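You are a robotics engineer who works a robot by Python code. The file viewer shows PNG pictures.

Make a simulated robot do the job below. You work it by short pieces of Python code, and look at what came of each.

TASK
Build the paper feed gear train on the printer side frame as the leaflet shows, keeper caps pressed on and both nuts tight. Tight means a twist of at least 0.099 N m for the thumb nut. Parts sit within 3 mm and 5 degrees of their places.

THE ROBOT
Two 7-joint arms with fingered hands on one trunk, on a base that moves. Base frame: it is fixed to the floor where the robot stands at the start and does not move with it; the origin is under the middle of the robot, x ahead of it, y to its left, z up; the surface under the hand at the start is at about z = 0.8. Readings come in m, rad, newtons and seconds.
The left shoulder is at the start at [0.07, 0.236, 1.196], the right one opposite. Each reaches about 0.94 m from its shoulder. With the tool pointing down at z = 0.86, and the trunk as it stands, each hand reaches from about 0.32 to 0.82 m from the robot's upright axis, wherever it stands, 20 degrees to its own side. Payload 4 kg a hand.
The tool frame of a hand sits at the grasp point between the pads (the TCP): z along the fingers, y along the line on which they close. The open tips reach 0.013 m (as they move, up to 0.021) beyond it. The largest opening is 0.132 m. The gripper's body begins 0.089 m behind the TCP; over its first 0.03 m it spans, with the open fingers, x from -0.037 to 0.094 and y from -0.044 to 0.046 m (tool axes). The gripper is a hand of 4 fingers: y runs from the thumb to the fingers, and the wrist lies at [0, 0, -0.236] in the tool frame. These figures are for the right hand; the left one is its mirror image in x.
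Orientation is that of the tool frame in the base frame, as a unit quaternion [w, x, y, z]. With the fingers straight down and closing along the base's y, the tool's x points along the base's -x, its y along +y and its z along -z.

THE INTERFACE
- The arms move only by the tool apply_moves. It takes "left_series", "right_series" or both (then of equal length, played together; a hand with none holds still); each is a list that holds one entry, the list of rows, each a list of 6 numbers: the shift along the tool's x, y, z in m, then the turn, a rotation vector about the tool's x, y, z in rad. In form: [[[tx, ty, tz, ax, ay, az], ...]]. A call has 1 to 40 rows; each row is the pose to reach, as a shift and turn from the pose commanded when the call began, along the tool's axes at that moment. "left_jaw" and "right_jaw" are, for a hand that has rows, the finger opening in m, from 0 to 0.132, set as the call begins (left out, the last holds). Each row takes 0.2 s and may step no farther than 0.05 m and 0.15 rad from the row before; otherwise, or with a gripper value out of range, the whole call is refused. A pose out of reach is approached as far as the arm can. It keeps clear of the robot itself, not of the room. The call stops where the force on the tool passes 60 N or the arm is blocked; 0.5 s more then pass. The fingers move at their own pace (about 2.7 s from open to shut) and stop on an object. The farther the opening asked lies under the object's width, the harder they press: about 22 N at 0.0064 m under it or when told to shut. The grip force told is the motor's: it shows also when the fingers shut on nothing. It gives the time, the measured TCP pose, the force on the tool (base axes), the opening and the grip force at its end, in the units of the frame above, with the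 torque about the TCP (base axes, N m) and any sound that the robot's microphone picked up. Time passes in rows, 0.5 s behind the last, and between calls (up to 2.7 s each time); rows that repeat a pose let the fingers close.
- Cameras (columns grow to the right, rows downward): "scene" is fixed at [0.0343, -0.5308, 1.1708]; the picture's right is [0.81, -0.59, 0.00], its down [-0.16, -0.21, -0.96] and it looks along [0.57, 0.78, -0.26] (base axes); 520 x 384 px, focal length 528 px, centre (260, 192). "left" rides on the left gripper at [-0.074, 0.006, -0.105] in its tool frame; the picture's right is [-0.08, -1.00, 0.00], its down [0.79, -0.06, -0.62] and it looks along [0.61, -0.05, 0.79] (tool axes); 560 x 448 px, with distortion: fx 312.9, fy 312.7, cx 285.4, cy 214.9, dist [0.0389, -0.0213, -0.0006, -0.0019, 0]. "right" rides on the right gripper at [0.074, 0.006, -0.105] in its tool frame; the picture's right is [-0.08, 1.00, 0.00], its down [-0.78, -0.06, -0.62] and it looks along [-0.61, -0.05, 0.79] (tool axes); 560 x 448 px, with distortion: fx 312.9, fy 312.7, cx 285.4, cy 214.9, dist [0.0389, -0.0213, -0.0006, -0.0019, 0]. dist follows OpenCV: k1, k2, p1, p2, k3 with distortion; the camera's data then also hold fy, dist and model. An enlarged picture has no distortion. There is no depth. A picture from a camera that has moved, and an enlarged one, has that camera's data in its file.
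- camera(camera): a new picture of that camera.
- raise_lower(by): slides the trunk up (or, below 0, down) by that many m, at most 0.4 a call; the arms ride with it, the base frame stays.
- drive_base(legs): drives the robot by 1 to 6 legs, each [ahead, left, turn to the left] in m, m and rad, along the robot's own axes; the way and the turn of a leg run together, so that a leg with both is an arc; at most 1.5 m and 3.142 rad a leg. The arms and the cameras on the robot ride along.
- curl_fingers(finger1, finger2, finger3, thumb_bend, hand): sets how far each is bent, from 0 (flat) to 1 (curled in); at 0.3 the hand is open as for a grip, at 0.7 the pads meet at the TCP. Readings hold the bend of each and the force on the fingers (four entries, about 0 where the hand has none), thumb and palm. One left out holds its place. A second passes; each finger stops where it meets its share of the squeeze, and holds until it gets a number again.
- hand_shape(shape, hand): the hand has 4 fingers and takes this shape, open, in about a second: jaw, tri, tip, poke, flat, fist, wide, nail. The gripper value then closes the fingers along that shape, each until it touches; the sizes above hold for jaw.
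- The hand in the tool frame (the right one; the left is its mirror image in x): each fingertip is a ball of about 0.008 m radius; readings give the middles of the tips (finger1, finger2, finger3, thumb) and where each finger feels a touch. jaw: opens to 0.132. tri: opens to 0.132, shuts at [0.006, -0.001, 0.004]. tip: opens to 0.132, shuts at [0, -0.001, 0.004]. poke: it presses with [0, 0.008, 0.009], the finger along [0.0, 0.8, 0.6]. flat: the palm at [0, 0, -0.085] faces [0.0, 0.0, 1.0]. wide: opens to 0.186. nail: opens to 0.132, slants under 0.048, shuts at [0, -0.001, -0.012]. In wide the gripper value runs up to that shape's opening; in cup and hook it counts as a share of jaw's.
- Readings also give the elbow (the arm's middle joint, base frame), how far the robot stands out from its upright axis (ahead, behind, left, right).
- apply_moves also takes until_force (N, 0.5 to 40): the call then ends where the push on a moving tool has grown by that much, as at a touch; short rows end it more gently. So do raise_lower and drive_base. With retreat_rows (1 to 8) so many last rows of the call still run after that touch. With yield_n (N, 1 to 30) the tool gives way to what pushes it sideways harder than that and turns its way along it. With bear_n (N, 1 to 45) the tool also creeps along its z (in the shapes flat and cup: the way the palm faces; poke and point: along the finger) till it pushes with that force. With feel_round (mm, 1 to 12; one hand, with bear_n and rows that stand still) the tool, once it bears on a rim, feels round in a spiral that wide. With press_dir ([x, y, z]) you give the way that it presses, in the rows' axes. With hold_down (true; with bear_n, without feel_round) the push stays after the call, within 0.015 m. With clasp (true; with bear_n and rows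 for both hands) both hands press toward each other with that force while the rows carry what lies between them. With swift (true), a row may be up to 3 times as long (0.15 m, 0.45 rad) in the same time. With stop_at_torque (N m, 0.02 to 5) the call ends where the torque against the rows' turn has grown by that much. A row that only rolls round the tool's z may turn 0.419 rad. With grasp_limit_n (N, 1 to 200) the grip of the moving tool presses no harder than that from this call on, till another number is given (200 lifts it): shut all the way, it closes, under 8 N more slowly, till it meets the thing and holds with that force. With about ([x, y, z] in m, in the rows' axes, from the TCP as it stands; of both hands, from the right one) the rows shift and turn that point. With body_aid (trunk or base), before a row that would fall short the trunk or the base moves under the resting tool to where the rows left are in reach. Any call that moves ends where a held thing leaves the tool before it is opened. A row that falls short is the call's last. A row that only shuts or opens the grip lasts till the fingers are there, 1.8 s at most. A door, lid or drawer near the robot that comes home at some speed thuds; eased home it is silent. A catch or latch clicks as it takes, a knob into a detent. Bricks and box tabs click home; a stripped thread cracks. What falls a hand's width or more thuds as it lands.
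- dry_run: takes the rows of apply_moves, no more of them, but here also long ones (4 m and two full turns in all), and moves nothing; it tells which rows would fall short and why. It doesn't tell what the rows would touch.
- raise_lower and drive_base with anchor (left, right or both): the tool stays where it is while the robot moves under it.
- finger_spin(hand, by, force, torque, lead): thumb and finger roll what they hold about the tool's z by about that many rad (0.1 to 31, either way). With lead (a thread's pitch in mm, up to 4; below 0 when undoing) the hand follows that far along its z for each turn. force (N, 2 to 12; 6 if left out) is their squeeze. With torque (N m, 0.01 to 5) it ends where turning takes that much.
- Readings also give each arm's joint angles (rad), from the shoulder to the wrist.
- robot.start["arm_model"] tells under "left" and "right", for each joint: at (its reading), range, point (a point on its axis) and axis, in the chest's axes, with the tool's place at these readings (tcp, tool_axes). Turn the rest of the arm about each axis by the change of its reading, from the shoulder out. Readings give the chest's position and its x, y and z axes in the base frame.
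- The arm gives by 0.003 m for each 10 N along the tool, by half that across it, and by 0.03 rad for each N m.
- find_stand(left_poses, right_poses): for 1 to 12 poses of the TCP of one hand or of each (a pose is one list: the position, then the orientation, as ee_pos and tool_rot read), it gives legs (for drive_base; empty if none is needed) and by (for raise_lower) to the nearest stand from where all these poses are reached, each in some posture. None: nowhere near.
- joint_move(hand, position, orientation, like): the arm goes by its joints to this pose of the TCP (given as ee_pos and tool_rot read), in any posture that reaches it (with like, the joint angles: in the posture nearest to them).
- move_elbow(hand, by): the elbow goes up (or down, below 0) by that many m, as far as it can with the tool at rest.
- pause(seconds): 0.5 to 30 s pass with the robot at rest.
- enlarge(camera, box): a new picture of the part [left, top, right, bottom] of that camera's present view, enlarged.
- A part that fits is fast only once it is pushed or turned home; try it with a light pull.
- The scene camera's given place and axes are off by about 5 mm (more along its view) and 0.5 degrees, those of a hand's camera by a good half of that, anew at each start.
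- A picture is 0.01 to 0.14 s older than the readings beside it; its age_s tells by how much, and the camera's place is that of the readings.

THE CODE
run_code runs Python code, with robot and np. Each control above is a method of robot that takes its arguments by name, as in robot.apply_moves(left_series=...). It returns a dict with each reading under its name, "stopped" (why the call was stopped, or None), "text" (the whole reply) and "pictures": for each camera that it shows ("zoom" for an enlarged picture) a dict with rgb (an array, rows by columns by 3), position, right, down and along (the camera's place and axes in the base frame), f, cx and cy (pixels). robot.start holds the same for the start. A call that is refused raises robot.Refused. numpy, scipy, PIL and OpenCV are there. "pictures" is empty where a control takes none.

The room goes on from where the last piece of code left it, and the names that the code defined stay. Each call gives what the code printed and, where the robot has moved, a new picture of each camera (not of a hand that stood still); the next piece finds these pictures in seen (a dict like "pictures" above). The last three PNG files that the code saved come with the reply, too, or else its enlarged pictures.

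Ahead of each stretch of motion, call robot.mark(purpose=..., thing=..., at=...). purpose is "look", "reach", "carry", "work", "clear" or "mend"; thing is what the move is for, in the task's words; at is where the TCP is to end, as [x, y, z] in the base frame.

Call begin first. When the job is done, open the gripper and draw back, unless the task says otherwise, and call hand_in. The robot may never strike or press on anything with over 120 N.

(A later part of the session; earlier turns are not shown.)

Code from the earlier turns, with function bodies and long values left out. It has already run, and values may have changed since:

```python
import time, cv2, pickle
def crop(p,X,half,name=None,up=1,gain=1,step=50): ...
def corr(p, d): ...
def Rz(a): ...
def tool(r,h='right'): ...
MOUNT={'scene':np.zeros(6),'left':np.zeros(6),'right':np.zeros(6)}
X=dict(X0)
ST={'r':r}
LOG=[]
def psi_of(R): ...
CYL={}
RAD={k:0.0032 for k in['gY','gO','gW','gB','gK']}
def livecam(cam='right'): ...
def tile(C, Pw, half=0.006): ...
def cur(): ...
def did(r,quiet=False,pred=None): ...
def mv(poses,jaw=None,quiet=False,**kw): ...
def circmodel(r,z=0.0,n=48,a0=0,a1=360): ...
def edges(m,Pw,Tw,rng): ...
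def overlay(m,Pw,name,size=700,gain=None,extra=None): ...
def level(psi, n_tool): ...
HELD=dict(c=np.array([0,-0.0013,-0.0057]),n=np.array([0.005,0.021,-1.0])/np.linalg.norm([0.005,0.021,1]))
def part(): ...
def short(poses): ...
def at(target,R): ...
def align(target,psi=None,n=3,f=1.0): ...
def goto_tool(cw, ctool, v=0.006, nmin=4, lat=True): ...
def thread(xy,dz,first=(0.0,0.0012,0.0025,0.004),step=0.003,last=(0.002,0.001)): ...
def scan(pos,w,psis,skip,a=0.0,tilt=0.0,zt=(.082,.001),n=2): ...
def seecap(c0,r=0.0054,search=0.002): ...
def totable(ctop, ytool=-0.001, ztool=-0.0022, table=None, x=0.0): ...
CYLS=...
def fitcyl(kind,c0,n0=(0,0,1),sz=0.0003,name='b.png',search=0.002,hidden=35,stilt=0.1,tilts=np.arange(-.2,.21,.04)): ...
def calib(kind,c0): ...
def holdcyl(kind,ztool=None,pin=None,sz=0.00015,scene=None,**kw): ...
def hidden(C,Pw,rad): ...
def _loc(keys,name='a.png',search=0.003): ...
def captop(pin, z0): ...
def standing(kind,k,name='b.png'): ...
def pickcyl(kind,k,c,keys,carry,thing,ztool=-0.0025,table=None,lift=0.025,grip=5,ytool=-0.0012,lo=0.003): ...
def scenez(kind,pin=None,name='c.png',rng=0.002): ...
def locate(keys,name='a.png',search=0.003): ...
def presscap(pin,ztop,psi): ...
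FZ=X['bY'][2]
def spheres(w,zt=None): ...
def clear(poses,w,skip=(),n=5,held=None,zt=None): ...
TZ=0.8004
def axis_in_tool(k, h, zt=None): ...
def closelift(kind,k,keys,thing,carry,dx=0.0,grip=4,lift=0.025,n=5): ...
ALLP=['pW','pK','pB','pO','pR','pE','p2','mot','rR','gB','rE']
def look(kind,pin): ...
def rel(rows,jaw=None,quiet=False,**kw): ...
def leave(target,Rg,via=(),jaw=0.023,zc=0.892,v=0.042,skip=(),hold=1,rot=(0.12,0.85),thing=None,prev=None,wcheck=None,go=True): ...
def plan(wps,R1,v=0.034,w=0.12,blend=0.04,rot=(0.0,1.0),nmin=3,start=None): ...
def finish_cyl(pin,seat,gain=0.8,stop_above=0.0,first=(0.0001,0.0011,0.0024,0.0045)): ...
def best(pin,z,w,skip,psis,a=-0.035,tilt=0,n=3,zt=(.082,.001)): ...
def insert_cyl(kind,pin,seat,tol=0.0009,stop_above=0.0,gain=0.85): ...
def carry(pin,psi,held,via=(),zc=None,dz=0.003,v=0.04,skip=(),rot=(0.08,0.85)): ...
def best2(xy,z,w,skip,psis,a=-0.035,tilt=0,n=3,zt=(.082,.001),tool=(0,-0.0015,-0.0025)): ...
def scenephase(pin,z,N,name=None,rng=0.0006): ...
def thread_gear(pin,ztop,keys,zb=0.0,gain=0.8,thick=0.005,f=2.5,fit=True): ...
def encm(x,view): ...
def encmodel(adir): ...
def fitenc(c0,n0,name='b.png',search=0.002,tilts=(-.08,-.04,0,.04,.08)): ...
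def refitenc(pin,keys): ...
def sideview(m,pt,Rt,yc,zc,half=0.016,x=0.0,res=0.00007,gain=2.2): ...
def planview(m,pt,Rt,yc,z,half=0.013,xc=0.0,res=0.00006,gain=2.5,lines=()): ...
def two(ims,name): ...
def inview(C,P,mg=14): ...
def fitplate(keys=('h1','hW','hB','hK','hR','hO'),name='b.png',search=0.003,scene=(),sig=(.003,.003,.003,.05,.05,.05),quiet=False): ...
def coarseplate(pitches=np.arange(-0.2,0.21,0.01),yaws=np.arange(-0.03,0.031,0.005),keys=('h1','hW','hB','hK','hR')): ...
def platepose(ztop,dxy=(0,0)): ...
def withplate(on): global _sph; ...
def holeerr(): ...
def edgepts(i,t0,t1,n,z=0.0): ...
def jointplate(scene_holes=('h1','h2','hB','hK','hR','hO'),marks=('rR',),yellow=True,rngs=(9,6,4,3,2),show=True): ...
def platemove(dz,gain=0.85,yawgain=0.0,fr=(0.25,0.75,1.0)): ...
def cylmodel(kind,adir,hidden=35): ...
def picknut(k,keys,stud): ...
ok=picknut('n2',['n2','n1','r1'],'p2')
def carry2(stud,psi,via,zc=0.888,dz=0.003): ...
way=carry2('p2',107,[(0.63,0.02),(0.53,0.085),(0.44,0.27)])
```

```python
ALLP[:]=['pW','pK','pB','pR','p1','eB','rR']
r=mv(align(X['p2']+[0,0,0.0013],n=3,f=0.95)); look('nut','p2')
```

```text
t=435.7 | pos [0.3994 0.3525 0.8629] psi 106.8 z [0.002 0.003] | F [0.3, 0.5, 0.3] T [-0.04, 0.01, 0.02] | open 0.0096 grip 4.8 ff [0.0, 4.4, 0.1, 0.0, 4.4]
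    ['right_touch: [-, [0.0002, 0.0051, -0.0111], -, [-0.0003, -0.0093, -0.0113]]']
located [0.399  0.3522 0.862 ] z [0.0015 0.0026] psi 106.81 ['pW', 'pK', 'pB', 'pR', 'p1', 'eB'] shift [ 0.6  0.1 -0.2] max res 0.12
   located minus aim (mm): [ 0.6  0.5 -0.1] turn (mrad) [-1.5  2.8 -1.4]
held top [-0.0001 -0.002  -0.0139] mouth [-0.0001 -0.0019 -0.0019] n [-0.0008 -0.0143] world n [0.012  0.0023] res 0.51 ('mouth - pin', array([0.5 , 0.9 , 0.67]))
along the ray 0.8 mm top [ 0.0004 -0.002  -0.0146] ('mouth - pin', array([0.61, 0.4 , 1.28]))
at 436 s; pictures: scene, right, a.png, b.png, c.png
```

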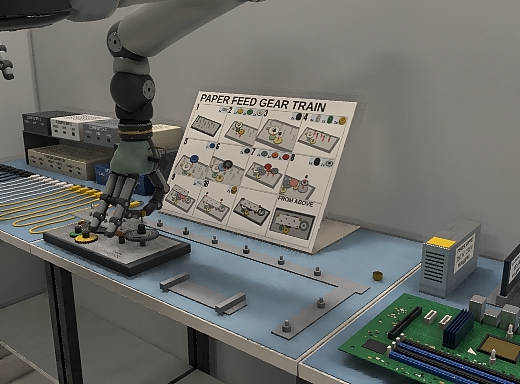

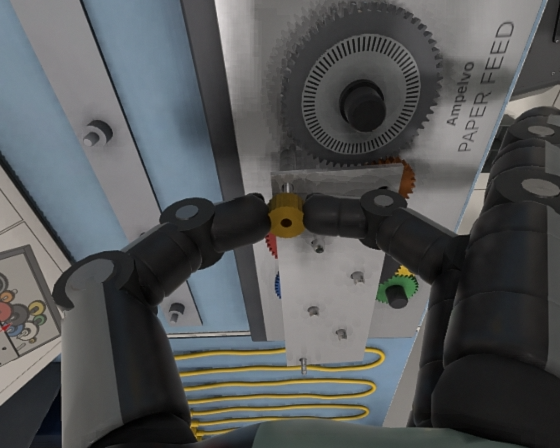

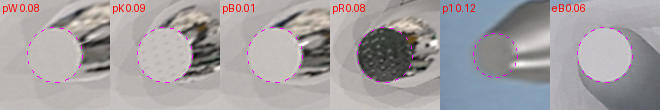

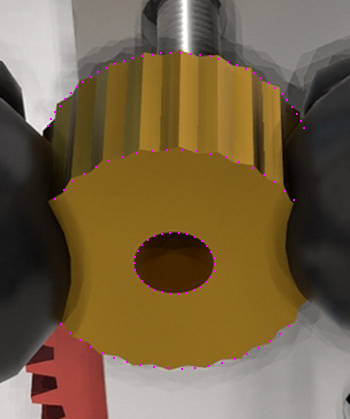

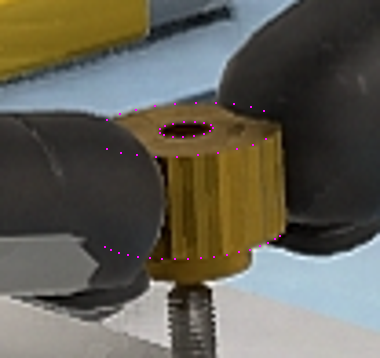

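```python
p,R=cur(); d=np.r_[-(part()-X['p2'])[:2]*0.85,0]
zs=[0.0003,0.001,0.0017,0.0024,0.0031,0.0038,0.0046,0.0055,0.0065,0.0075,0.0085,0.0095,0.0105]
r=mv([(p+d-[0,0,z],R) for z in zs],until_force=2.2)
look('nut','p2'); print('mouth above plate %.1f'%((part()[2]-FZ-0.027)*1000)); print(r['text'][-300:])
```

```text
t=438.7 | pos [0.3978 0.3506 0.8526] psi 106.8 z [0.001 0.002] | F [2.0, 0.3, -1.1] T [-0.03, 0.05, 0.01] | open 0.0091 grip 5.1 ff [0.0, 4.0, 0.1, 0.0, 6.0]
    ['right_touch: [-, [0.0003, 0.0059, -0.0115], -, [0.0002, -0.0091, -0.0127]]', "stopped in row 13 (right hand): the force on the tool changed by as much as was asked; the commanded pose now lies on the row's line, as far along as the tool got"]
located [0.3984 0.3514 0.853 ] z [0.0011 0.0022] psi 106.86 ['pW', 'pK', 'pB', 'pR', 'p1', 'eB'] shift [0.1 0.5 0.1] max res 0.17
held top [-0.0002 -0.0019 -0.0136] mouth [-0.0001 -0.0019 -0.0016] n [-0.0019  0.0034] world n [-0.0049 -0.0014] res 0.52 ('mouth - pin', array([-0.02,  0.2 , -8.62]))
along the ray 0.5 mm top [ 0.0002 -0.0019 -0.014 ] ('mouth - pin', array([ 0.05, -0.11, -8.23]))
mouth above plate 3.4
.398]
chest position: [-0.0256, 0.2004, 1.243]
chest axes: [[0.8785, 0.4777, -0.0037], [-0.4777, 0.8785, -0.0009], [0.0028, 0.0025, 1.0]]
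stopped in row 13 (right hand): the force on the tool changed by as much as was asked; the commanded pose now lies on the row's line, as far along as the tool got
at 439 s; pictures: scene, right, a.png, b.png, c.png
```

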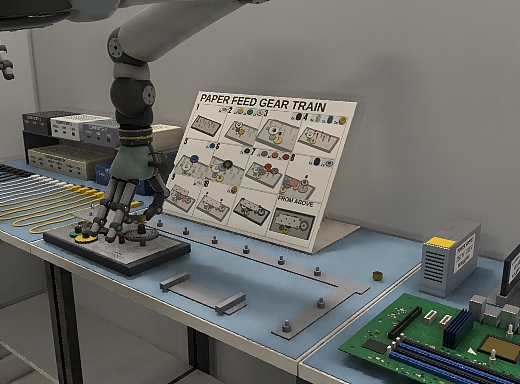

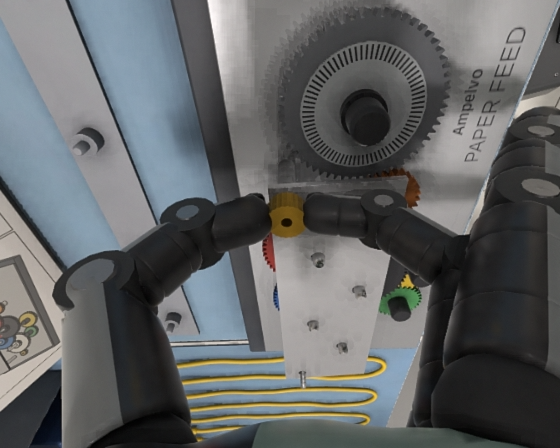

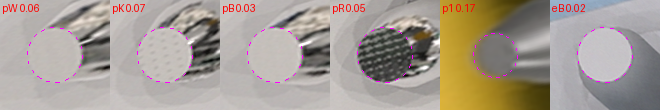

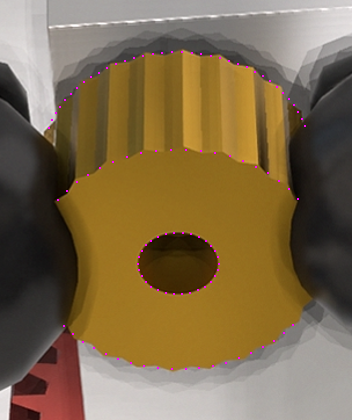

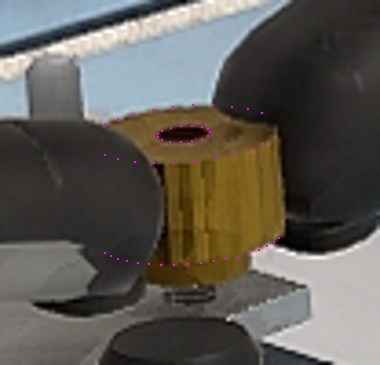

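```python
p,R=cur(); d=np.array([0.0004,0.0001,0])
r=mv([(p+d-[0,0,z],R) for z in (0.0003,0.0009,0.0015,0.0021,0.0027,0.0032)],until_force=3.0)
look('nut','p2'); print('mouth above plate %.1f'%((part()[2]-FZ-0.027)*1000)); print(r['text'][-200:])
```

```text
t=440.5 | pos [0.3986 0.3508 0.8521] psi 106.8 z [0.001 0.002] | F [-0.7, -1.0, 0.7] T [-0.01, -0.01, -0.03] | open 0.0095 grip 5.1 ff [0.1, 5.5, 0.0, 0.1, 5.6]
    ['right_touch: [-, [-0.0001, 0.0063, -0.0109], -, [-0.0005, -0.009, -0.0128]]', "stopped in row 6 (right hand): the force on the tool changed by as much as was asked; the commanded pose now lies on the row's line, as far along as the tool got"]
located [0.3987 0.3517 0.8521] z [0.001  0.0023] psi 106.87 ['pW', 'pK', 'pB', 'pR', 'p1', 'eB'] shift [0.7 0.8 0.1] max res 0.17
held top [-0.     -0.0016 -0.0144] mouth [-0.     -0.0016 -0.0024] n [-0.0035  0.0009] world n [-0.0029  0.0008] res 0.50 ('mouth - pin', array([-0.03,  0.22, -8.69]))
along the ray 0.6 mm top [ 0.0003 -0.0015 -0.0149] ('mouth - pin', array([ 0.06, -0.15, -8.23]))
mouth above plate 3.4
8785, -0.0008], [0.0025, 0.0022, 1.0]]
stopped in row 6 (right hand): the force on the tool changed by as much as was asked; the commanded pose now lies on the row's line, as far along as the tool got
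at 440 s; pictures: scene, a.png, b.png, c.png
```

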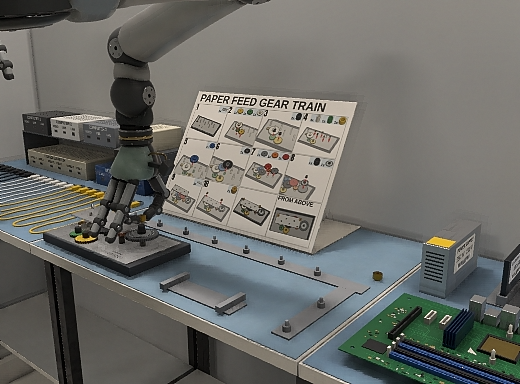

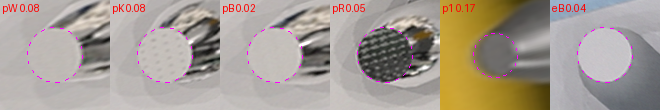

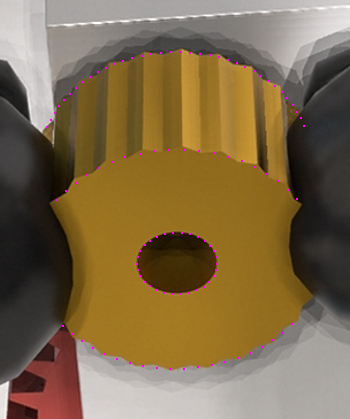

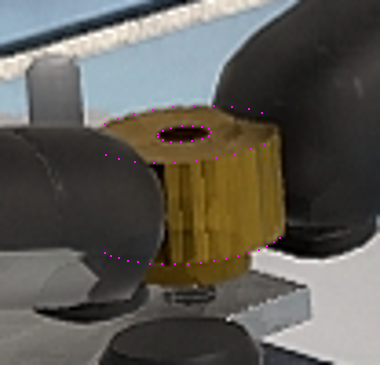

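```python
def nutz(stud,z0,name='c.png'):
    # height of the nut's collar over the plate, from the side view, taking it to be on the stud's axis
    C=corr(livecam('scene'),MOUNT['scene']); c=np.array([*X[stud][:2],z0]); m=tile(C,c-[0,0,0.006],0.015); P,T=cylmodel('nut',250,20); Pc,Tc=circmodel(0.005,-0.012,14,205,295)
    P,T=np.vstack([P,Pc]),np.vstack([T,Tc]); zs=np.arange(-0.0025,0.0025,0.00005); best=None
    for dx in (-0.0004,-0.0002,0,0.0002,0.0004):
        sc=np.array([np.sqrt(edges(m,c+C['right']*dx+[0,0,z]+P,T,1)[4]).mean() for z in zs]); sc=cv2.blur(sc[None],(3,1))[0]
        if best is None or sc.max()>best[0]: best=(sc.max(),z0+zs[int(sc.argmax())],dx)
    z=best[1]; overlay(m,np.array([*c[:2],z])+C['right']*best[2]+P[::2],name,420); print('collar above plate %.2f mm'%((z-0.012-FZ-0.027)*1000)); return z
z0=nutz('p2',FZ+0.042,None)
robot.mark(purpose='work',thing='thumb nut',at=[float(X['p2'][0]),float(X['p2'][1]),0.85])
r=did(robot.finger_spin(hand='right',by=6.3,force=5,torque=0.08,lead=0.7)); print(r['text'])
locate(ALLP); z1=nutz('p2',z0-0.0007)
```

```text
collar above plate 3.40 mm
t=456.2 | pos [0.3995 0.3509 0.8533] psi 69.7 z [-0.002 -0.001] | F [-0.5, -0.1, 1.4] T [0.02, 0.01, -0.01] | open 0.0168 grip 0.0 ff [0.0, 0.0, 0.0, 0.1, 0.0]
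    ['right_mean force: [-0.13, -0.14, 0.01]', 'fingers rolled: 1.449', 'strokes: 2', 'stopped: the twist at the wrist rose to the torque asked for']
clock: 456.2
left_ee_pos: [0.2247, 0.7241, 1.1171]
left_tool_rot: [-0.001, -0.247, 0.969, -0.001]
left_contact_force: [0.4, 0.0, -0.4]
left_mean force: [0.01, 0.0, 0.17]
left_ft_torque: [0.0, 0.02, 0.01]
left_opening: 0.1318
left_gripper_force: 0.0
left_shape: jaw
left_bend: [0.3, 0.3, 0.3, 0.3]
left_finger forces: [0.0, 0.0, 0.1, 0.1, 0.0, 0.0]
left_fingertips: [[-0.0226, 0.0741, 0.0045], [0.0, 0.0736, 0.0045], [0.0229, 0.0738, 0.0051], [0.0008, -0.0763, 0.0041]]
left_joint angles: [-0.316, 2.531, 0.321, 1.972, -0.972, 0.731, -2.18]
left_elbow: [-0.0672, 0.6625, 1.5112]
right_ee_pos: [0.3995, 0.3509, 0.8533]
right_tool_rot: [-0.001, -0.572, 0.821, 0.0]
right_contact_force: [-0.5, -0.1, 1.4]
right_mean force: [-0.13, -0.14, 0.01]
right_ft_torque: [0.02, 0.01, -0.01]
right_opening: 0.0168
right_gripper_force: 0.0
right_shape: nail
right_bend: [0.08, 0.71, 0.06, 0.54]
right_finger forces: [0.0, 0.0, 0.0, 0.1, 0.0, 0.0]
right_fingertips: [[0.0226, 0.0962, -0.0074], [-0.0009, 0.016, -0.0108], [-0.0226, 0.097, -0.0077], [-0.0002, -0.0175, -0.0127]]
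right_joint angles: [1.611, 0.38, -1.864, 1.892, -1.295, -0.054, 0.78]
right_elbow: [0.4884, 0.0959, 1.2488]
trunk travel left (down, up): [-0.722, 0.218]
robot x, y, heading: [-0.0282, 0.1959, 0.494]
stands out: [0.575, 0.288, 0.509, 0.404]
chest position: [-0.0259, 0.2001, 1.243]
chest axes: [[0.8785, 0.4777, -0.0034], [-0.4777, 0.8785, -0.0008], [0.0026, 0.0023, 1.0]]
fingers rolled: 1.449
strokes: 2
stopped: the twist at the wrist rose to the torque asked for
located [0.3996 0.3521 0.8529] z [-0.0013 -0.0004] psi 69.76 ['pB', 'rR'] shift [0.1 0.4 0.2] max res 0.06
collar above plate 3.25 mm
at 456 s; pictures: scene, right, a.png, c.png
```

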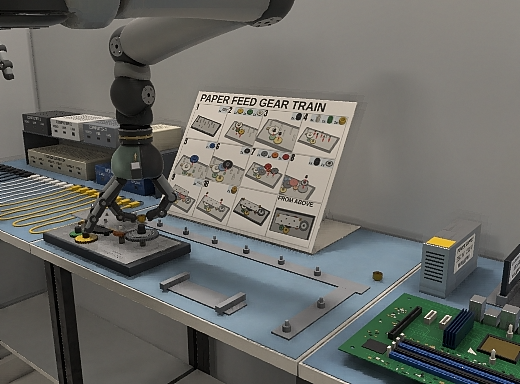

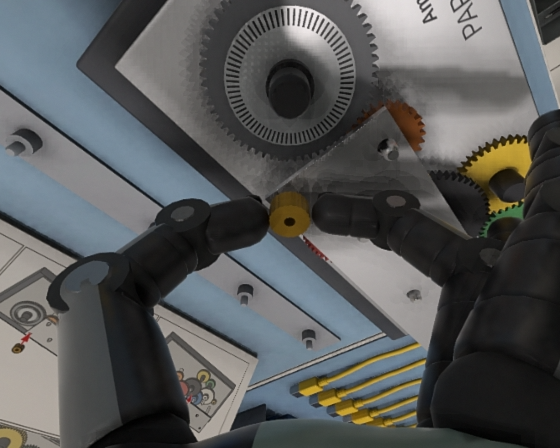

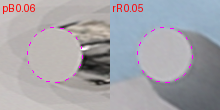

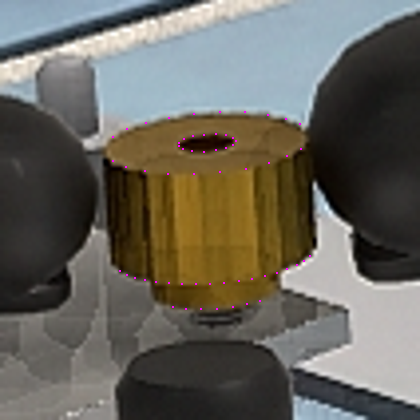

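```python
pt,Rt=cur(); C=corr(livecam('scene'),MOUNT['scene'])
m=tile(C,pt+Rt@[0,0.0,-0.02],0.075)
two([sideview(m,pt,Rt,0.04,-0.022,half=0.034,res=0.00014,gain=2.0),sideview(m,pt,Rt,-0.04,-0.022,half=0.034,res=0.00014,gain=2.0)],'c.png')
m=tile(C,np.array([0.34,0.41,0.84]),0.07); crop(m,np.array([0.335,0.41,0.84]),(260,130),'d.png',1.8,1.4,0)
for L in LOG[-40:]:
    if 'right_fingertips' in L: print(round(L['clock'],1),L['right_opening'],L['right_gripper_force'],L['right_fingertips'][0],L['right_fingertips'][2][1:],L['right_bend'])
print(r["right joints allow a turn about the tool's z of"])
```

```text
344.3 0.0402 0.1 [0.0232, 0.1033, -0.012] [0.1008, -0.0106] [0.01, 0.62, 0.02, 0.43]
346.4 0.0192 4.7 [0.0228, 0.0885, -0.002] [0.0903, -0.0018] [0.17, 0.71, 0.14, 0.51]
347.9 0.0191 5.2 [0.0229, 0.0827, 0.0009] [0.0844, 0.0012] [0.21, 0.71, 0.19, 0.51]
352.2 0.0187 5.5 [0.0229, 0.0827, 0.0009] [0.0844, 0.0012] [0.21, 0.71, 0.19, 0.51]
354.5 0.019 5.1 [0.0229, 0.0827, 0.0009] [0.0844, 0.0012] [0.21, 0.71, 0.19, 0.51]
355.4 0.0189 4.7 [0.0229, 0.0827, 0.0009] [0.0844, 0.0012] [0.21, 0.71, 0.19, 0.51]
360.4 0.0289 0.1 [0.0226, 0.1014, -0.0112] [0.1018, -0.0118] [0.01, 0.66, 0.02, 0.5]
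362.4 0.0289 0.1 [0.0226, 0.1014, -0.0112] [0.1018, -0.0118] [0.01, 0.66, 0.02, 0.5]
364.1 0.0091 5.6 [0.0229, 0.0937, -0.004] [0.0953, -0.0065] [0.1, 0.73, 0.09, 0.55]
365.8 0.0086 5.3 [0.0234, 0.0827, 0.0022] [0.0824, 0.0009] [0.22, 0.73, 0.23, 0.56]
368.9 0.0085 4.8 [0.0234, 0.0827, 0.0022] [0.0824, 0.0009] [0.22, 0.73, 0.23, 0.56]
370.9 0.0083 4.7 [0.0234, 0.0827, 0.0022] [0.0824, 0.0009] [0.22, 0.73, 0.23, 0.56]
375.1 0.0231 0.1 [0.0238, 0.102, -0.0126] [0.1019, -0.0116] [0.01, 0.68, 0.01, 0.52]
377.8 0.0237 0.1 [0.0238, 0.102, -0.0126] [0.1019, -0.0116] [0.01, 0.68, 0.01, 0.52]
379.5 0.0087 5.6 [0.0229, 0.0953, -0.0047] [0.0945, -0.0045] [0.09, 0.73, 0.09, 0.9]
381.0 0.0078 2.7 [0.0233, 0.0909, -0.0028] [0.0949, -0.0066] [0.14, 0.73, 0.1, 0.56]
384.8 0.0079 3.0 [0.0235, 0.0917, -0.0042] [0.0904, -0.003] [0.13, 0.73, 0.14, 0.56]
386.7 0.0083 3.4 [0.0235, 0.0917, -0.0042] [0.0904, -0.003] [0.13, 0.73, 0.14, 0.56]
388.9 0.0173 0.1 [0.023, 0.1014, -0.0112] [0.1016, -0.0115] [0.02, 0.71, 0.01, 0.54]
391.8 0.0001 14.9 [0.022, 0.081, 0.0031] [0.0831, 0.0024] [0.22, 0.77, 0.22, 0.91]
393.3 0.0534 0.0 [0.0233, 0.0996, -0.0102] [0.1023, -0.0135] [0.03, 0.56, 0.0, 0.42]
399.2 0.0525 0.1 [0.0224, 0.1024, -0.0131] [0.1023, -0.0135] [0.0, 0.57, 0.0, 0.42]
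400.7 0.0525 0.0 [0.0224, 0.1024, -0.0131] [0.1023, -0.0135] [0.0, 0.57, 0.0, 0.42]
402.6 0.0514 0.1 [0.0224, 0.1024, -0.0131] [0.1023, -0.0135] [0.0, 0.57, 0.0, 0.42]
403.8 0.0501 4.7 [0.0232, 0.0958, -0.0076] [0.095, -0.0074] [0.09, 0.58, 0.09, 0.42]
405.7 0.0503 11.9 [0.0233, 0.0799, 0.0029] [0.0788, 0.0032] [0.24, 0.59, 0.25, 0.42]
407.7 0.0503 12.0 [0.0224, 0.0787, 0.0041] [0.0781, 0.004] [0.27, 0.59, 0.26, 0.42]
414.3 0.0512 11.7 [0.0224, 0.0787, 0.0041] [0.0781, 0.004] [0.27, 0.58, 0.26, 0.42]
415.2 0.0512 12.2 [0.0224, 0.0787, 0.0041] [0.0781, 0.004] [0.27, 0.58, 0.26, 0.42]
418.1 0.0508 12.9 [0.0224, 0.0787, 0.0041] [0.0781, 0.004] [0.27, 0.58, 0.26, 0.42]
420.2 0.0573 0.0 [0.0226, 0.102, -0.012] [0.1003, -0.0085] [0.02, 0.55, 0.03, 0.42]
424.8 0.0261 0.1 [0.0224, 0.1006, -0.0112] [0.1017, -0.012] [0.02, 0.67, 0.01, 0.51]
427.0 0.0261 0.0 [0.0224, 0.1006, -0.0112] [0.1017, -0.012] [0.02, 0.67, 0.01, 0.51]
428.9 0.0107 5.4 [0.0229, 0.0939, -0.0049] [0.0938, -0.0049] [0.09, 0.73, 0.09, 0.55]
430.2 0.0107 4.7 [0.0228, 0.0874, -0.0011] [0.088, -0.0011] [0.15, 0.73, 0.15, 0.55]
434.9 0.0096 4.7 [0.0228, 0.0874, -0.0011] [0.088, -0.0011] [0.15, 0.73, 0.15, 0.56]
435.7 0.0096 4.8 [0.0228, 0.0874, -0.0011] [0.088, -0.0011] [0.15, 0.73, 0.15, 0.56]
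438.7 0.0091 5.1 [0.0228, 0.0874, -0.0011] [0.088, -0.0011] [0.15, 0.73, 0.15, 0.56]
440.5 0.0095 5.1 [0.0228, 0.0874, -0.0011] [0.088, -0.0011] [0.15, 0.73, 0.15, 0.56]
456.2 0.0168 0.0 [0.0226, 0.0962, -0.0074] [0.097, -0.0077] [0.08, 0.71, 0.06, 0.54]
Traceback (most recent call last):
  File "code223", line 7, in <module>
    print(r["right joints allow a turn about the tool's z of"])
          ~^^^^^^^^^^^^^^^^^^^^^^^^^^^^^^^^^^^^^^^^^^^^^^^^^^^
KeyError: "right joints allow a turn about the tool's z of"
at 456 s; pictures: c.png, d.png
```

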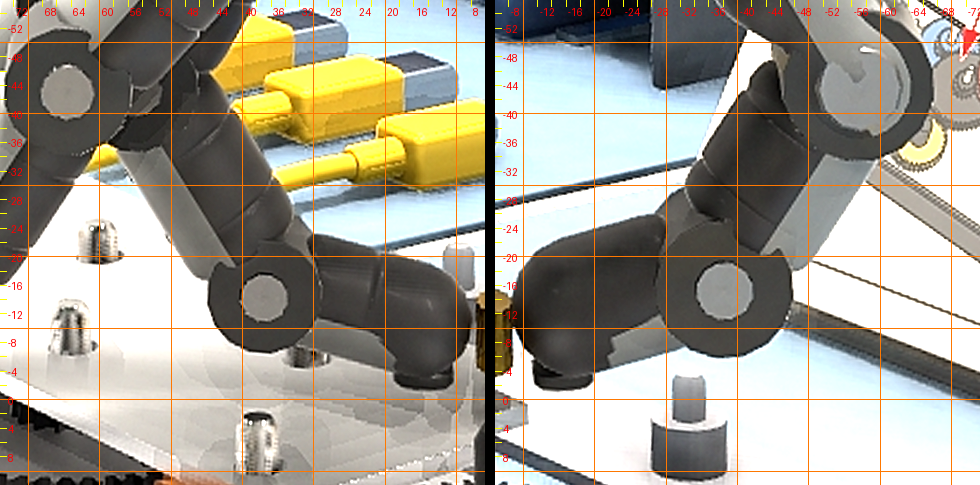

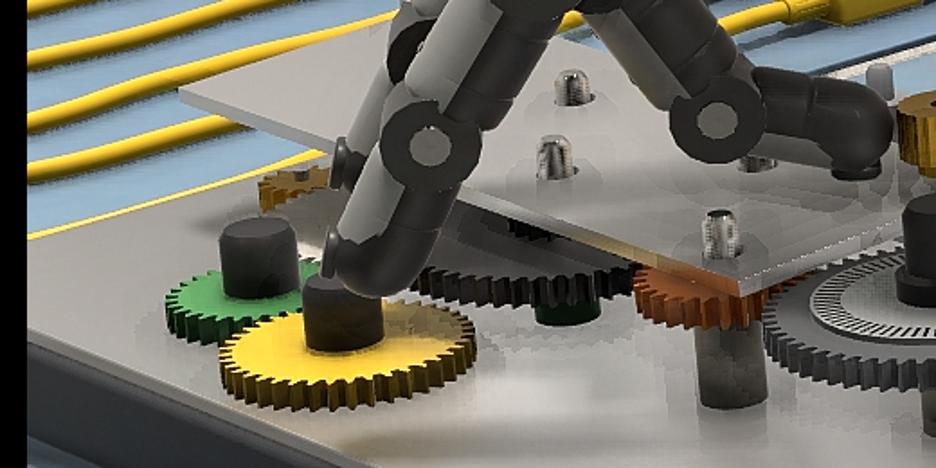

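```python
CN=np.array([0.0,-0.0019,0.0])
def rollrows(a,amax=0.4,extra=(0,0,0),lead=0):
    # rows that roll the tool by a (positive: clockwise from above) about the pinch axis, eased at both ends
    n=int(np.ceil(abs(a)/amax))+1
    while True:
        w=np.ones(n); w[0]=w[-1]=0.5; u=np.cumsum(w)/w.sum()
        if abs(a)/w.sum()<=amax: break
        n+=1
    return [[0,0,0,0,0,0]]*lead+[[*map(float,CN-Rz(a*x)@CN+np.array(extra)*x),0.0,0.0,float(a*x)] for x in u]
p,R=cur(); a=-np.radians(283-psi_of(R)); R1=R@Rz(a)
tgt=np.array([*X['p2'][:2],FZ+0.027+0.0016])-R1@CN; dw=R.T@(tgt-p); up=np.array([0,0,-0.012])
n=11; w=np.ones(n); w[0]=w[-1]=0.5; u=np.cumsum(w)/w.sum()
rows=[[*map(float,up*0.4),0,0,0],[*map(float,up*0.9),0,0,0]]+[[*map(float,dw*x+up*min(1,(1-x)/0.3)),0.0,0.0,float(a*x)] for x in u]
poses=[(p+R@np.array(q[:3]),R@Rz(q[5])) for q in rows]
print(clear(poses,0.018,skip=['stud2','post2'],zt=None)); print(robot.dry_run(right_series=[rows])['text'][:300]); print(np.array(rows))
```

```text
plate 2.8(thumb@12), pinO 5.0(thumb@12), grey 8.0(thumb@12), red 8.1(thumb@12), orange 9.6(thumb@12)
every row is in reach
right fingertips at the last pose, as now bent (base frame): [[0.49, 0.397, 0.86], [0.417, 0.356, 0.864], [0.502, 0.352, 0.861], [0.384, 0.348, 0.866]]
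[[ 0.      0.     -0.0048  0.      0.      0.    ]
 [ 0.      0.     -0.0108  0.      0.      0.    ]
 [-0.0001 -0.0001 -0.012   0.      0.     -0.1861]
 [-0.0002 -0.0003 -0.012   0.      0.     -0.5583]
 [-0.0003 -0.0006 -0.0121  0.      0.     -0.9305]
 [-0.0004 -0.0008 -0.0121  0.      0.     -1.3026]
 [-0.0005 -0.001  -0.0121  0.      0.     -1.6748]
 [-0.0006 -0.0012 -0.0122  0.      0.     -2.047 ]
 [-0.0007 -0.0015 -0.0122  0.      0.     -2.4192]
 [-0.0008 -0.0017 -0.0102  0.      0.     -2.7914]
 [-0.0009 -0.0019 -0.0063  0.      0.     -3.1635]
 [-0.001  -0.0021 -0.0023  0.      0.     -3.5357]
 [-0.0011 -0.0023 -0.0003  0.      0.     -3.7218]]
at 456 s; pictures: scene
```

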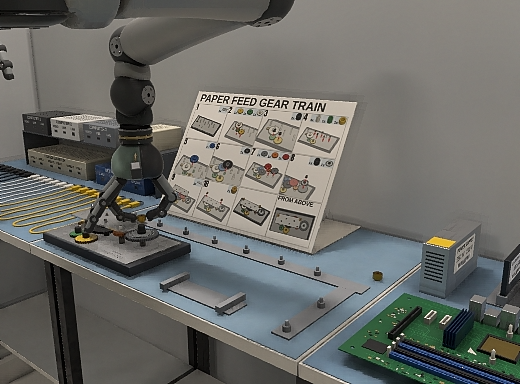

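```python
try:
    r=rel(rows,jaw=0.021,grasp_limit_n=200)
    KN=['pO','pR','pK','pB','rE','eB','eK','rN','rR']
    print(r['right_joint angles'], r.get("right joints allow a turn about the tool's z of"))
    X['nutA']=np.array([*X['p2'][:2],z1]); RAD['nutA']=0.0022
    pt,Rt=locate(KN+['nutA']); print('stud axis in tool',Rt.T@(np.array([*X['p2'][:2],z1])-pt))
    z2=nutz('p2',z1)
except robot.Refused as e: print('refused',e)
```

```text
refused row 10 steps farther than a row can; nothing moved
at 456 s; pictures: scene
```

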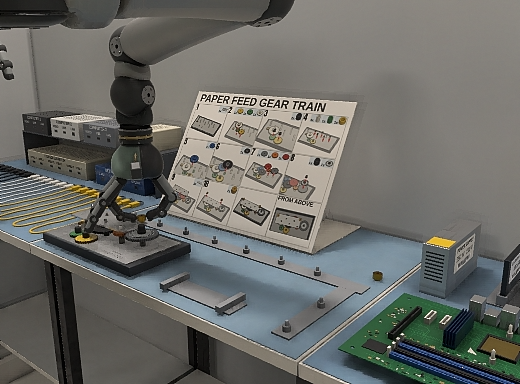

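```python
rows=[[*map(float,up*0.4),0,0,0],[*map(float,up*0.95),0,0,0]]+[[*map(float,dw*x+up),0.0,0.0,float(a*x)] for x in u]+[[*map(float,dw+up*f),0.0,0.0,float(a)] for f in (0.6,0.15,0.0)]
try:
    r=rel(rows,jaw=0.021,grasp_limit_n=200)
    KN=['pO','pR','pK','pB','rE','eB','eK','rN','rR']
    print(r['right_joint angles'], r.get("right joints allow a turn about the tool's z of"))
    X['nutA']=np.array([*X['p2'][:2],z1]); RAD['nutA']=0.0022
    pt,Rt=locate(KN+['nutA']); print('stud axis in tool',Rt.T@(np.array([*X['p2'][:2],z1])-pt))
    z2=nutz('p2',z1)
except robot.Refused as e: print('refused',e)
```

```text
t=459.7 | pos [0.4021 0.3531 0.8531] psi -76.8 z [-0.001 -0.002] | F [0.6, 0.2, 0.1] T [-0.01, 0.02, 0.02] | open 0.0206 grip 0.0 ff [0.1, 0.0, 0.0, 0.0, 0.1]
[1.922, 0.222, -2.281, 1.936, -0.873, 0.115, -2.817] [5.934, -0.175]
located [0.402  0.3504 0.8535] z [-0.0013 -0.0019] psi -76.72 ['pR', 'pK', 'eB', 'nutA'] shift [0.1 2.5 1.2] max res 0.08
   located minus aim (mm): [-0.1 -2.   0.3] turn (mrad) [-1.5  0.   4.8]
stud axis in tool [ 0.0019 -0.0014 -0.0134]
collar above plate 3.25 mm
at 460 s; pictures: scene, right, a.png, c.png
```

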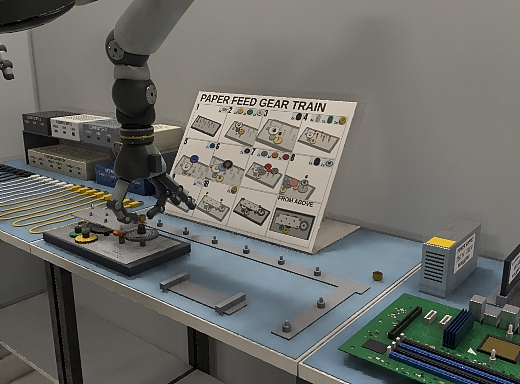

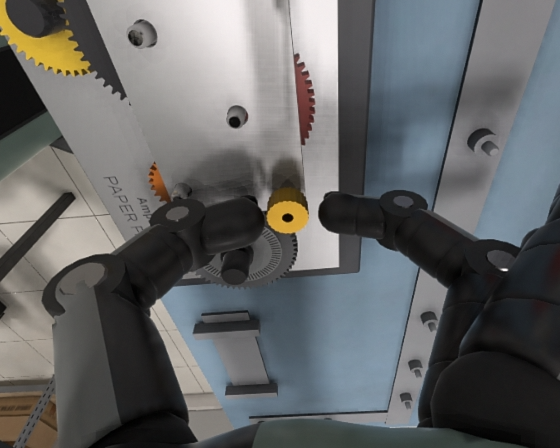

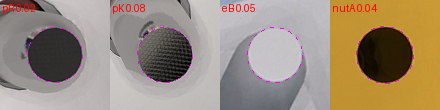

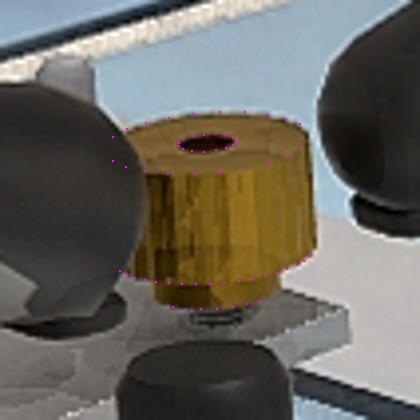

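```python
def nutintool(stud,z,keys):
    X['nutA']=np.array([*X[stud][:2],z]); pt,Rt=locate(keys+['nutA']); d=Rt.T@(X['nutA']-pt); print('nut top in tool',d); return d
def turnstroke(a,fix=(0,0,0),grip=4,still=2,amax=0.4,drift=(0,0,0),**kw):
    f=np.array(fix,float); rows=[[*f,0,0,0]]*still+[[*(np.array(q[:3])+f),*q[3:]] for q in rollrows(a,amax,extra=drift)]
    return rel(rows,jaw=0.0,grasp_limit_n=grip,**kw)
def backstroke(a,fix=(0,0,0),jaw=0.021,**kw):
    return rel(rollrows(-a,0.4,extra=fix,lead=1),jaw=jaw,grasp_limit_n=200,**kw)
A=1.76
try:
    r=turnstroke(A,fix=(0.0016,0.0004,0),still=3,drift=(0,0,0.0002))
    print(r['right_joint angles'],r['right_fingertips'])
    z3=nutz('p2',z2-0.0002); d=nutintool('p2',z3,KN)
except robot.Refused as e: print('refused',e)
```

```text
t=461.9 | pos [0.4007 0.3512 0.8528] psi 182.2 z [-0.002 -0.002] | F [-0.1, 0.1, 0.5] T [-0.02, 0.0, 0.02] | open 0.0103 grip 3.3 ff [0.0, 3.6, 0.0, 0.0, 3.7]
    ['right_touch: [-, [0.0004, 0.0062, -0.0104], -, [0.001, -0.0094, -0.013]]']
[1.773, 0.319, -2.079, 1.916, -1.093, 0.037, -1.124] [[0.0234, 0.0881, -0.0019], [-0.0002, 0.0116, -0.0105], [-0.0236, 0.0916, -0.0031], [-0.0004, -0.017, -0.0135]]
collar above plate 0.70 mm
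located [0.3988 0.3498 0.8515] z [-0.0023 -0.0121] psi 181.39 ['pO', 'eK'] shift [1.  0.6 2. ] max res 0.10
   located minus aim (mm): [-1.5  0.1 -1.8] turn (mrad) [-10.3   0.8 -18.3]
nut top in tool [ 0.0015 -0.0019 -0.0128]
at 462 s; pictures: scene, right, c.png, a.png
```

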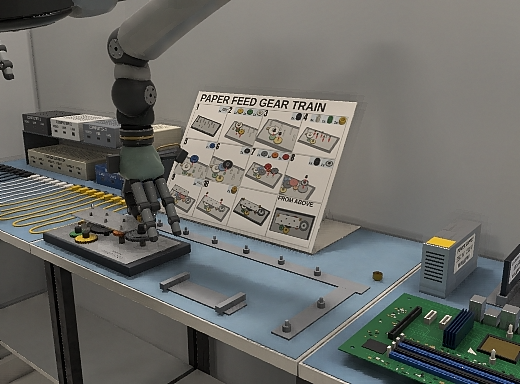

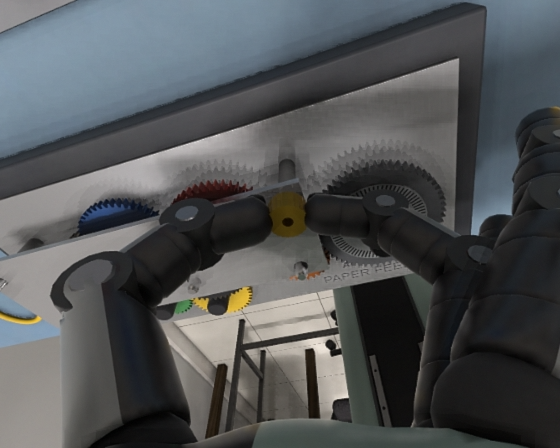

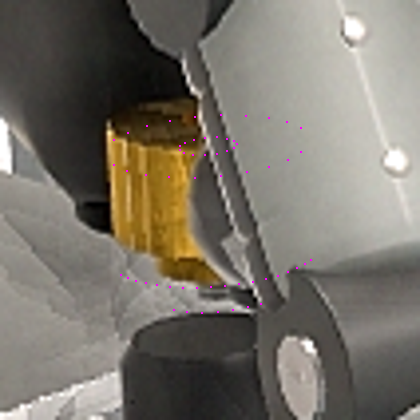

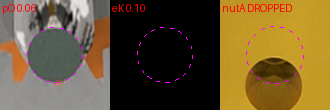

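```python
did(ST['r'],quiet=True); LOG.pop()
r=backstroke(A)
KN=['pO','pR','pK','pB','eB']
z3=nutz('p2',z2-0.0002); d=nutintool('p2',z3,KN); print(r['right_joint angles'])
```

```text
t=464.8 | pos [0.4029 0.3543 0.8522] psi -76.5 z [ 0.003 -0.005] | F [-0.6, 0.2, -0.7] T [0.04, 0.01, 0.01] | open 0.021 grip 0.1 ff [0.0, 0.0, 0.0, 0.1, 0.0]
collar above plate 3.10 mm
located [0.4027 0.3528 0.8533] z [ 0.0033 -0.0049] psi -76.45 ['pR', 'pK', 'eB', 'nutA'] shift [-0.3  1.5  0.4] max res 0.07
   located minus aim (mm): [ 0.3 -0.8  0.5] turn (mrad) [-2.9 -5.2  9.4]
nut top in tool [-0.0003 -0.0026 -0.0134]
[1.93, 0.209, -2.286, 1.932, -0.869, 0.12, -2.813]
at 465 s; pictures: scene, right, c.png, a.png
```

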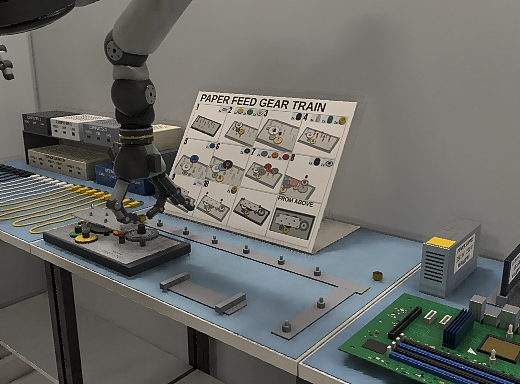

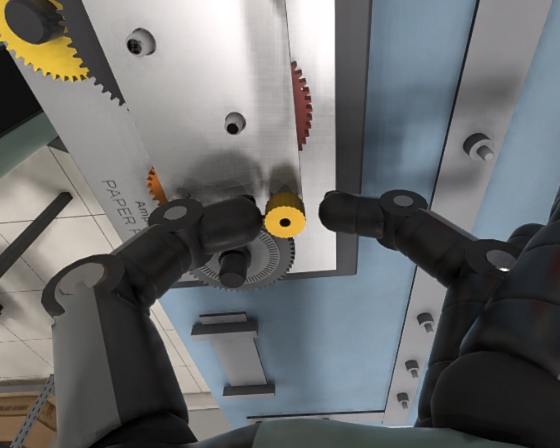

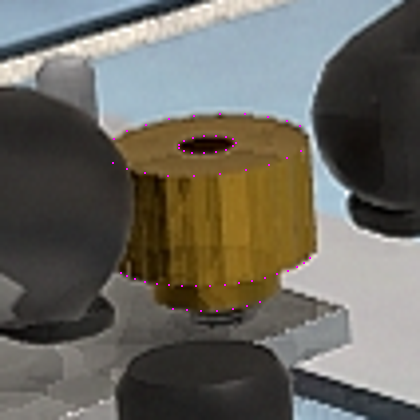

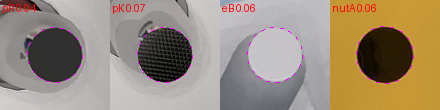

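```python
def rundown(stud,z,d,A,keys,n,stop_gap=0.0003,floor=0.0023):
    hist=[z]
    for i in range(n):
        pt,Rt=cur(); nails=pt[2]+0.0028-(FZ+0.027)
        e=d-[0,-0.0019,-0.0134]; fix=np.where(abs(e)>0.0006,e*0.7,0.0); fix[2]=0
        dz=float(np.clip(e[2]+0.0002,0,0.0005)) if nails>floor+0.0002 else 0.0
        r1=turnstroke(A,fix=fix,still=2,drift=(0,0,dz),quiet=True)
        F,T=np.array(r1['right_contact_force']),r1['right_ft_torque']
        print('stroke',i,'F',F,'T',T,'open',r1['right_opening'],'ff',r1['right_finger forces'][:5],'nails %.1f'%(nails*1000),r1['stopped'] or '',r1.get('heard',''))
        if r1['stopped'] or np.linalg.norm(F)>8 or abs(T[2])>0.09: return z,d,False
        r2=backstroke(A,quiet=True)
        if r2['stopped']: print(r2['stopped']); return z,d,False
        z=nutz(stud,z-A*0.0007/6.283); d=nutintool(stud,z,keys); hist.append(z)
        if z-0.012-FZ-0.027<stop_gap or (len(hist)>3 and hist[-4]-z<0.00012): break
    return z,d,True
z3,d,ok=rundown('p2',z3,d,A,KN,5)
```

```text
stroke 0 F [0.7 0.4 0.8] T [-0.04, 0.0, 0.03] open 0.0109 ff [0.1, 3.5, 0.1, 0.0, 3.5] nails 4.5  
collar above plate 2.95 mm
located [0.4009 0.3521 0.8528] z [ 0.0029 -0.0027] psi -76.63 ['pR', 'pK', 'eB', 'nutA'] shift [-0.6  1.7  0.6] max res 0.10
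   located minus aim (mm): [-1.4 -1.1 -0. ] turn (mrad) [-1.4 -5.   2.2]
nut top in tool [-0.0001 -0.0006 -0.0137]
stroke 1 F [-0.2 -1.2  0.2] T [0.0, 0.0, 0.0] open 0.011 ff [0.0, 3.4, 0.0, 0.0, 2.5] nails 4.1  
collar above plate 2.76 mm
located [0.4016 0.3527 0.8527] z [ 0.0032 -0.001 ] psi -76.66 ['pR', 'pK', 'eB', 'nutA'] shift [-0.4  1.4  0.4] max res 0.07
   located minus aim (mm): [-0.4 -0.1  0.1] turn (mrad) [ 4.1 -0.9  7.2]
nut top in tool [-0.0005 -0.0015 -0.0137]
stroke 2 F [-0.7 -0.9  0.1] T [-0.01, 0.03, 0.02] open 0.011 ff [0.1, 3.7, 0.0, 0.1, 2.7] nails 3.9  
collar above plate 2.61 mm
located [0.4021 0.3527 0.853 ] z [ 0.0014 -0.0034] psi -76.92 ['pR', 'pK', 'eB', 'nutA'] shift [-0.3  1.6  0.5] max res 0.04
   located minus aim (mm): [-0.4 -0.4  0.5] turn (mrad) [-1.7  2.4  2.6]
nut top in tool [-0.0004 -0.0019 -0.0132]
stroke 3 F [ 0.1 -2.   0.3] T [-0.01, -0.01, -0.02] open 0.0108 ff [0.0, 4.4, 0.0, 0.0, 2.7] nails 4.2  
collar above plate 2.42 mm
located [0.4028 0.3523 0.8522] z [ 0.0035 -0.0044] psi -76.79 ['pR', 'pK', 'eB', 'nutA'] shift [-0.   1.8  0.8] max res 0.06
   located minus aim (mm): [ 0.2 -0.6 -0.2] turn (mrad) [-5.1 -3.2  1.6]
nut top in tool [ 0.0001 -0.0025 -0.0138]
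stroke 4 F [1.  0.4 1.4] T [-0.01, 0.0, 0.02] open 0.0108 ff [0.1, 3.6, 0.1, 0.1, 4.3] nails 3.4  
collar above plate 2.27 mm
located [0.403  0.3514 0.8529] z [ 0.0037 -0.006 ] psi -76.69 ['pR', 'pK', 'eB', 'nutA'] shift [-0.1  1.4  0.2] max res 0.06
   located minus aim (mm): [ 0.9 -1.5  0.8] turn (mrad) [-4.8 -5.9  1.2]
nut top in tool [ 0.001  -0.0026 -0.0129]
at 492 s; pictures: scene, c.png, a.png
```

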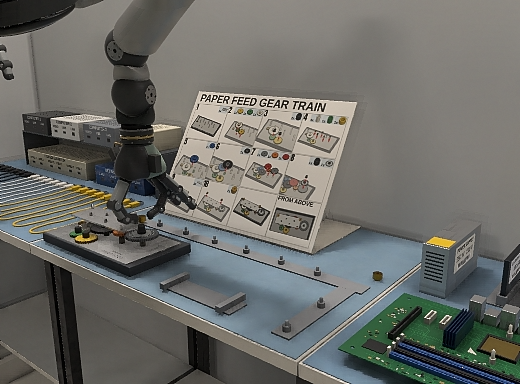

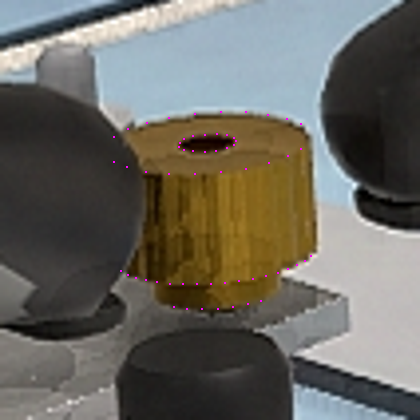

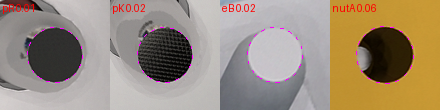

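```python
def rundown(stud,z,d,A,keys,n,stop_gap=0.0003,floor=0.0023,still=3):
    hist=[z]
    for i in range(n):
        pt,Rt=cur(); nails=pt[2]+0.0028-(FZ+0.027)
        e=d-[0,-0.0019,-0.0134]; fix=np.where(abs(e)>0.0008,e*0.6,0.0); fix[2]=0
        dz=float(np.clip(e[2]+A*0.0007/6.283,0,0.0005)) if nails>floor+0.0003 else 0.0
        r1=turnstroke(A,fix=fix,still=still,drift=(0,0,dz),quiet=True)
        F,T=np.array(r1['right_contact_force']),r1['right_ft_torque']
        print('stroke',i,'F',F,'T',T,'open',r1['right_opening'],'ff',r1['right_finger forces'][:5],'nails %.1f'%(nails*1000),r1['stopped'] or '',r1.get('heard',''))
        if r1['stopped'] or np.linalg.norm(F)>8 or abs(T[2])>0.09: return z,d,False
        r2=backstroke(A,quiet=True)
        if r2['stopped']: print(r2['stopped']); return z,d,False
        z=nutz(stud,z-A*0.0007/6.283)
        import io,contextlib
        with contextlib.redirect_stdout(io.StringIO()): d=nutintool(stud,z,keys)
        print('   nut top in tool',d); hist.append(z)
        if z-0.012-FZ-0.027<stop_gap or hist[-2]-z<0.00004: break
    return z,d,True
z3,d,ok=rundown('p2',z3,d,A,KN,12,stop_gap=0.00025)
```

```text
stroke 0 F [ 0.8 -1.2  0.6] T [0.01, 0.02, 0.02] open 0.0112 ff [0.1, 3.8, 0.0, 0.0, 2.4] nails 4.1  
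collar above plate 2.07 mm
   nut top in tool [-0.0009 -0.002  -0.0135]
stroke 1 F [0.4 1.6 0.3] T [-0.04, 0.01, 0.01] open 0.0103 ff [0.1, 3.5, 0.1, 0.0, 3.9] nails 3.4  
collar above plate 1.93 mm
   nut top in tool [-0.0006 -0.0029 -0.0135]
stroke 2 F [ 0.9 -0.7  0. ] T [-0.01, 0.01, 0.03] open 0.0107 ff [0.0, 3.9, 0.0, 0.0, 2.9] nails 3.2  
collar above plate 1.73 mm
   nut top in tool [ 0.0002 -0.0011 -0.014 ]
stroke 3 F [ 0.9 -1.  -0.1] T [0.0, -0.01, 0.02] open 0.0098 ff [0.0, 4.2, 0.0, 0.1, 2.6] nails 2.5  
collar above plate 1.54 mm
   nut top in tool [ 0.     -0.0015 -0.0136]
stroke 4 F [ 1.3  0.2 -0.7] T [-0.01, 0.04, -0.01] open 0.0098 ff [0.0, 3.5, 0.0, 0.0, 4.0] nails 2.7  
collar above plate 1.34 mm
   nut top in tool [-0.0004 -0.002  -0.013 ]
stroke 5 F [-0.1  0.6 -0.2] T [0.01, 0.02, 0.03] open 0.0113 ff [0.1, 3.6, 0.0, 0.0, 3.3] nails 3.1  
collar above plate 1.19 mm
   nut top in tool [-0.0006 -0.0022 -0.0138]
stroke 6 F [0.5 0.2 0.9] T [0.0, 0.0, 0.01] open 0.0109 ff [0.1, 3.9, 0.0, 0.0, 2.9] nails 2.2  
collar above plate 1.00 mm
   nut top in tool [-0.0015 -0.0015 -0.0148]
stroke 7 F [0.7 1.7 0.9] T [-0.03, -0.01, 0.03] open 0.0105 ff [0.0, 3.1, 0.0, 0.0, 4.2] nails 1.0  
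collar above plate 0.85 mm
   nut top in tool [-0.0003 -0.0008 -0.0135]
stroke 8 F [-1.4  0.5  0.6] T [0.0, 0.0, 0.04] open 0.0103 ff [0.1, 2.8, 0.1, 0.0, 4.3] nails 2.1  
collar above plate 0.65 mm
   nut top in tool [ 0.0004 -0.0015 -0.0136]
stroke 9 F [ 1.4  0.2 -0.9] T [-0.02, 0.0, 0.03] open 0.0109 ff [0.1, 4.1, 0.1, 0.0, 3.7] nails 1.9  
collar above plate 0.61 mm
   nut top in tool [ 0.0004 -0.0029 -0.014 ]
stroke 10 F [ 0.4 -0.8 -0.4] T [0.01, 0.01, -0.03] open 0.0096 ff [0.1, 3.7, 0.0, 0.1, 3.3] nails 1.4  
collar above plate 0.61 mm
   nut top in tool [-0.0003 -0.0017 -0.0132]
at 554 s; pictures: scene, c.png, a.png
```

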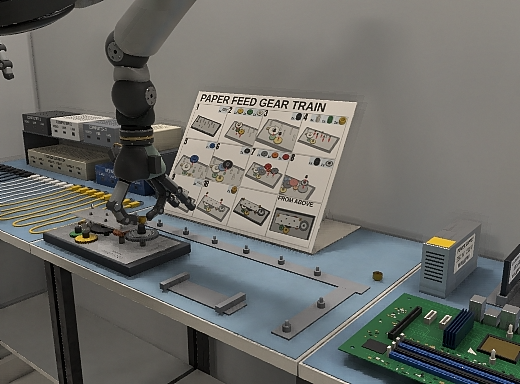

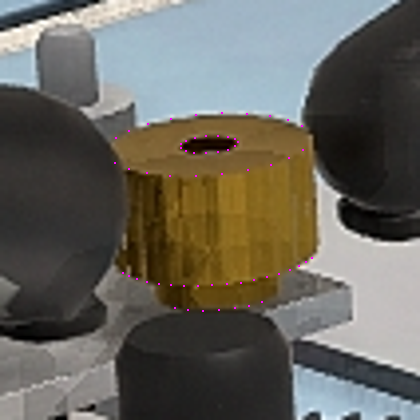

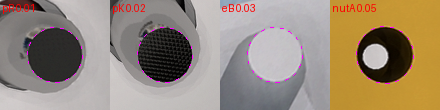

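```python
def torques(n=12):
    out=[]
    for i in range(n):
        q=robot.camera(camera='left')
        if 'right_ft_torque' not in q: print('no readings with pictures'); return None
        out.append(q['right_ft_torque'])
    out=np.array(out); print('torque z',out[:,2],'mean',out.mean(0),'clock',q.get('clock')); return out.mean(0)
e=d-[0,-0.0019,-0.0142]; fix=e*[0.7,0.7,1.0]
r=rel([[*fix,0,0,0]]*5,jaw=0.0,grasp_limit_n=14)
T0=torques()
rows=[[*map(float,CN-Rz(a)@CN),0.0,0.0,float(a)] for a in np.arange(1,37)*0.03]
psi0=psi_of(tool(r)[1])
r=rel(rows,stop_at_torque=0.14); print('turned %.1f deg'%((psi0-psi_of(tool(r)[1]))%360)); print(r['text'][-260:])
T1=torques(); z4=nutz('p2',z3)
```

```text
t=555.9 | pos [0.4021 0.3525 0.8496] psi -76.9 z [-0.002 -0.003] | F [-2.0, -0.4, -0.4] T [0.02, -0.03, -0.08] | open 0.0095 grip 13.7 ff [0.0, 10.8, 0.1, 0.0, 12.4]
    ['right_mean force: [-0.71, 0.16, 0.07]', 'right_touch: [-, [0.0004, 0.0064, -0.0118], -, [-0.0009, -0.0087, -0.0131]]']
no readings with pictures
t=565.4 | pos [0.402  0.3532 0.8492] psi 221.7 z [-0.004 -0.001] | F [-0.4, 3.7, 0.4] T [-0.07, 0.0, 0.12] | open 0.0084 grip 14.5 ff [0.0, 13.8, 0.0, 0.0, 14.5]
    ['right_touch: [-, [-0.0018, 0.0062, -0.0105], -, [-0.0005, -0.0092, -0.012]]']
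turned 61.3 deg
unk travel left (down, up): [-0.722, 0.218]
robot x, y, heading: [-0.0282, 0.1959, 0.494]
stands out: [0.575, 0.288, 0.51, 0.384]
chest position: [-0.026, 0.201, 1.2414]
chest axes: [[0.8785, 0.4777, -0.0035], [-0.4777, 0.8785, -0.0011], [0.0025, 0.0027, 1.0]]
no readings with pictures
collar above plate 0.46 mm
at 565 s; pictures: scene, right, c.png
```

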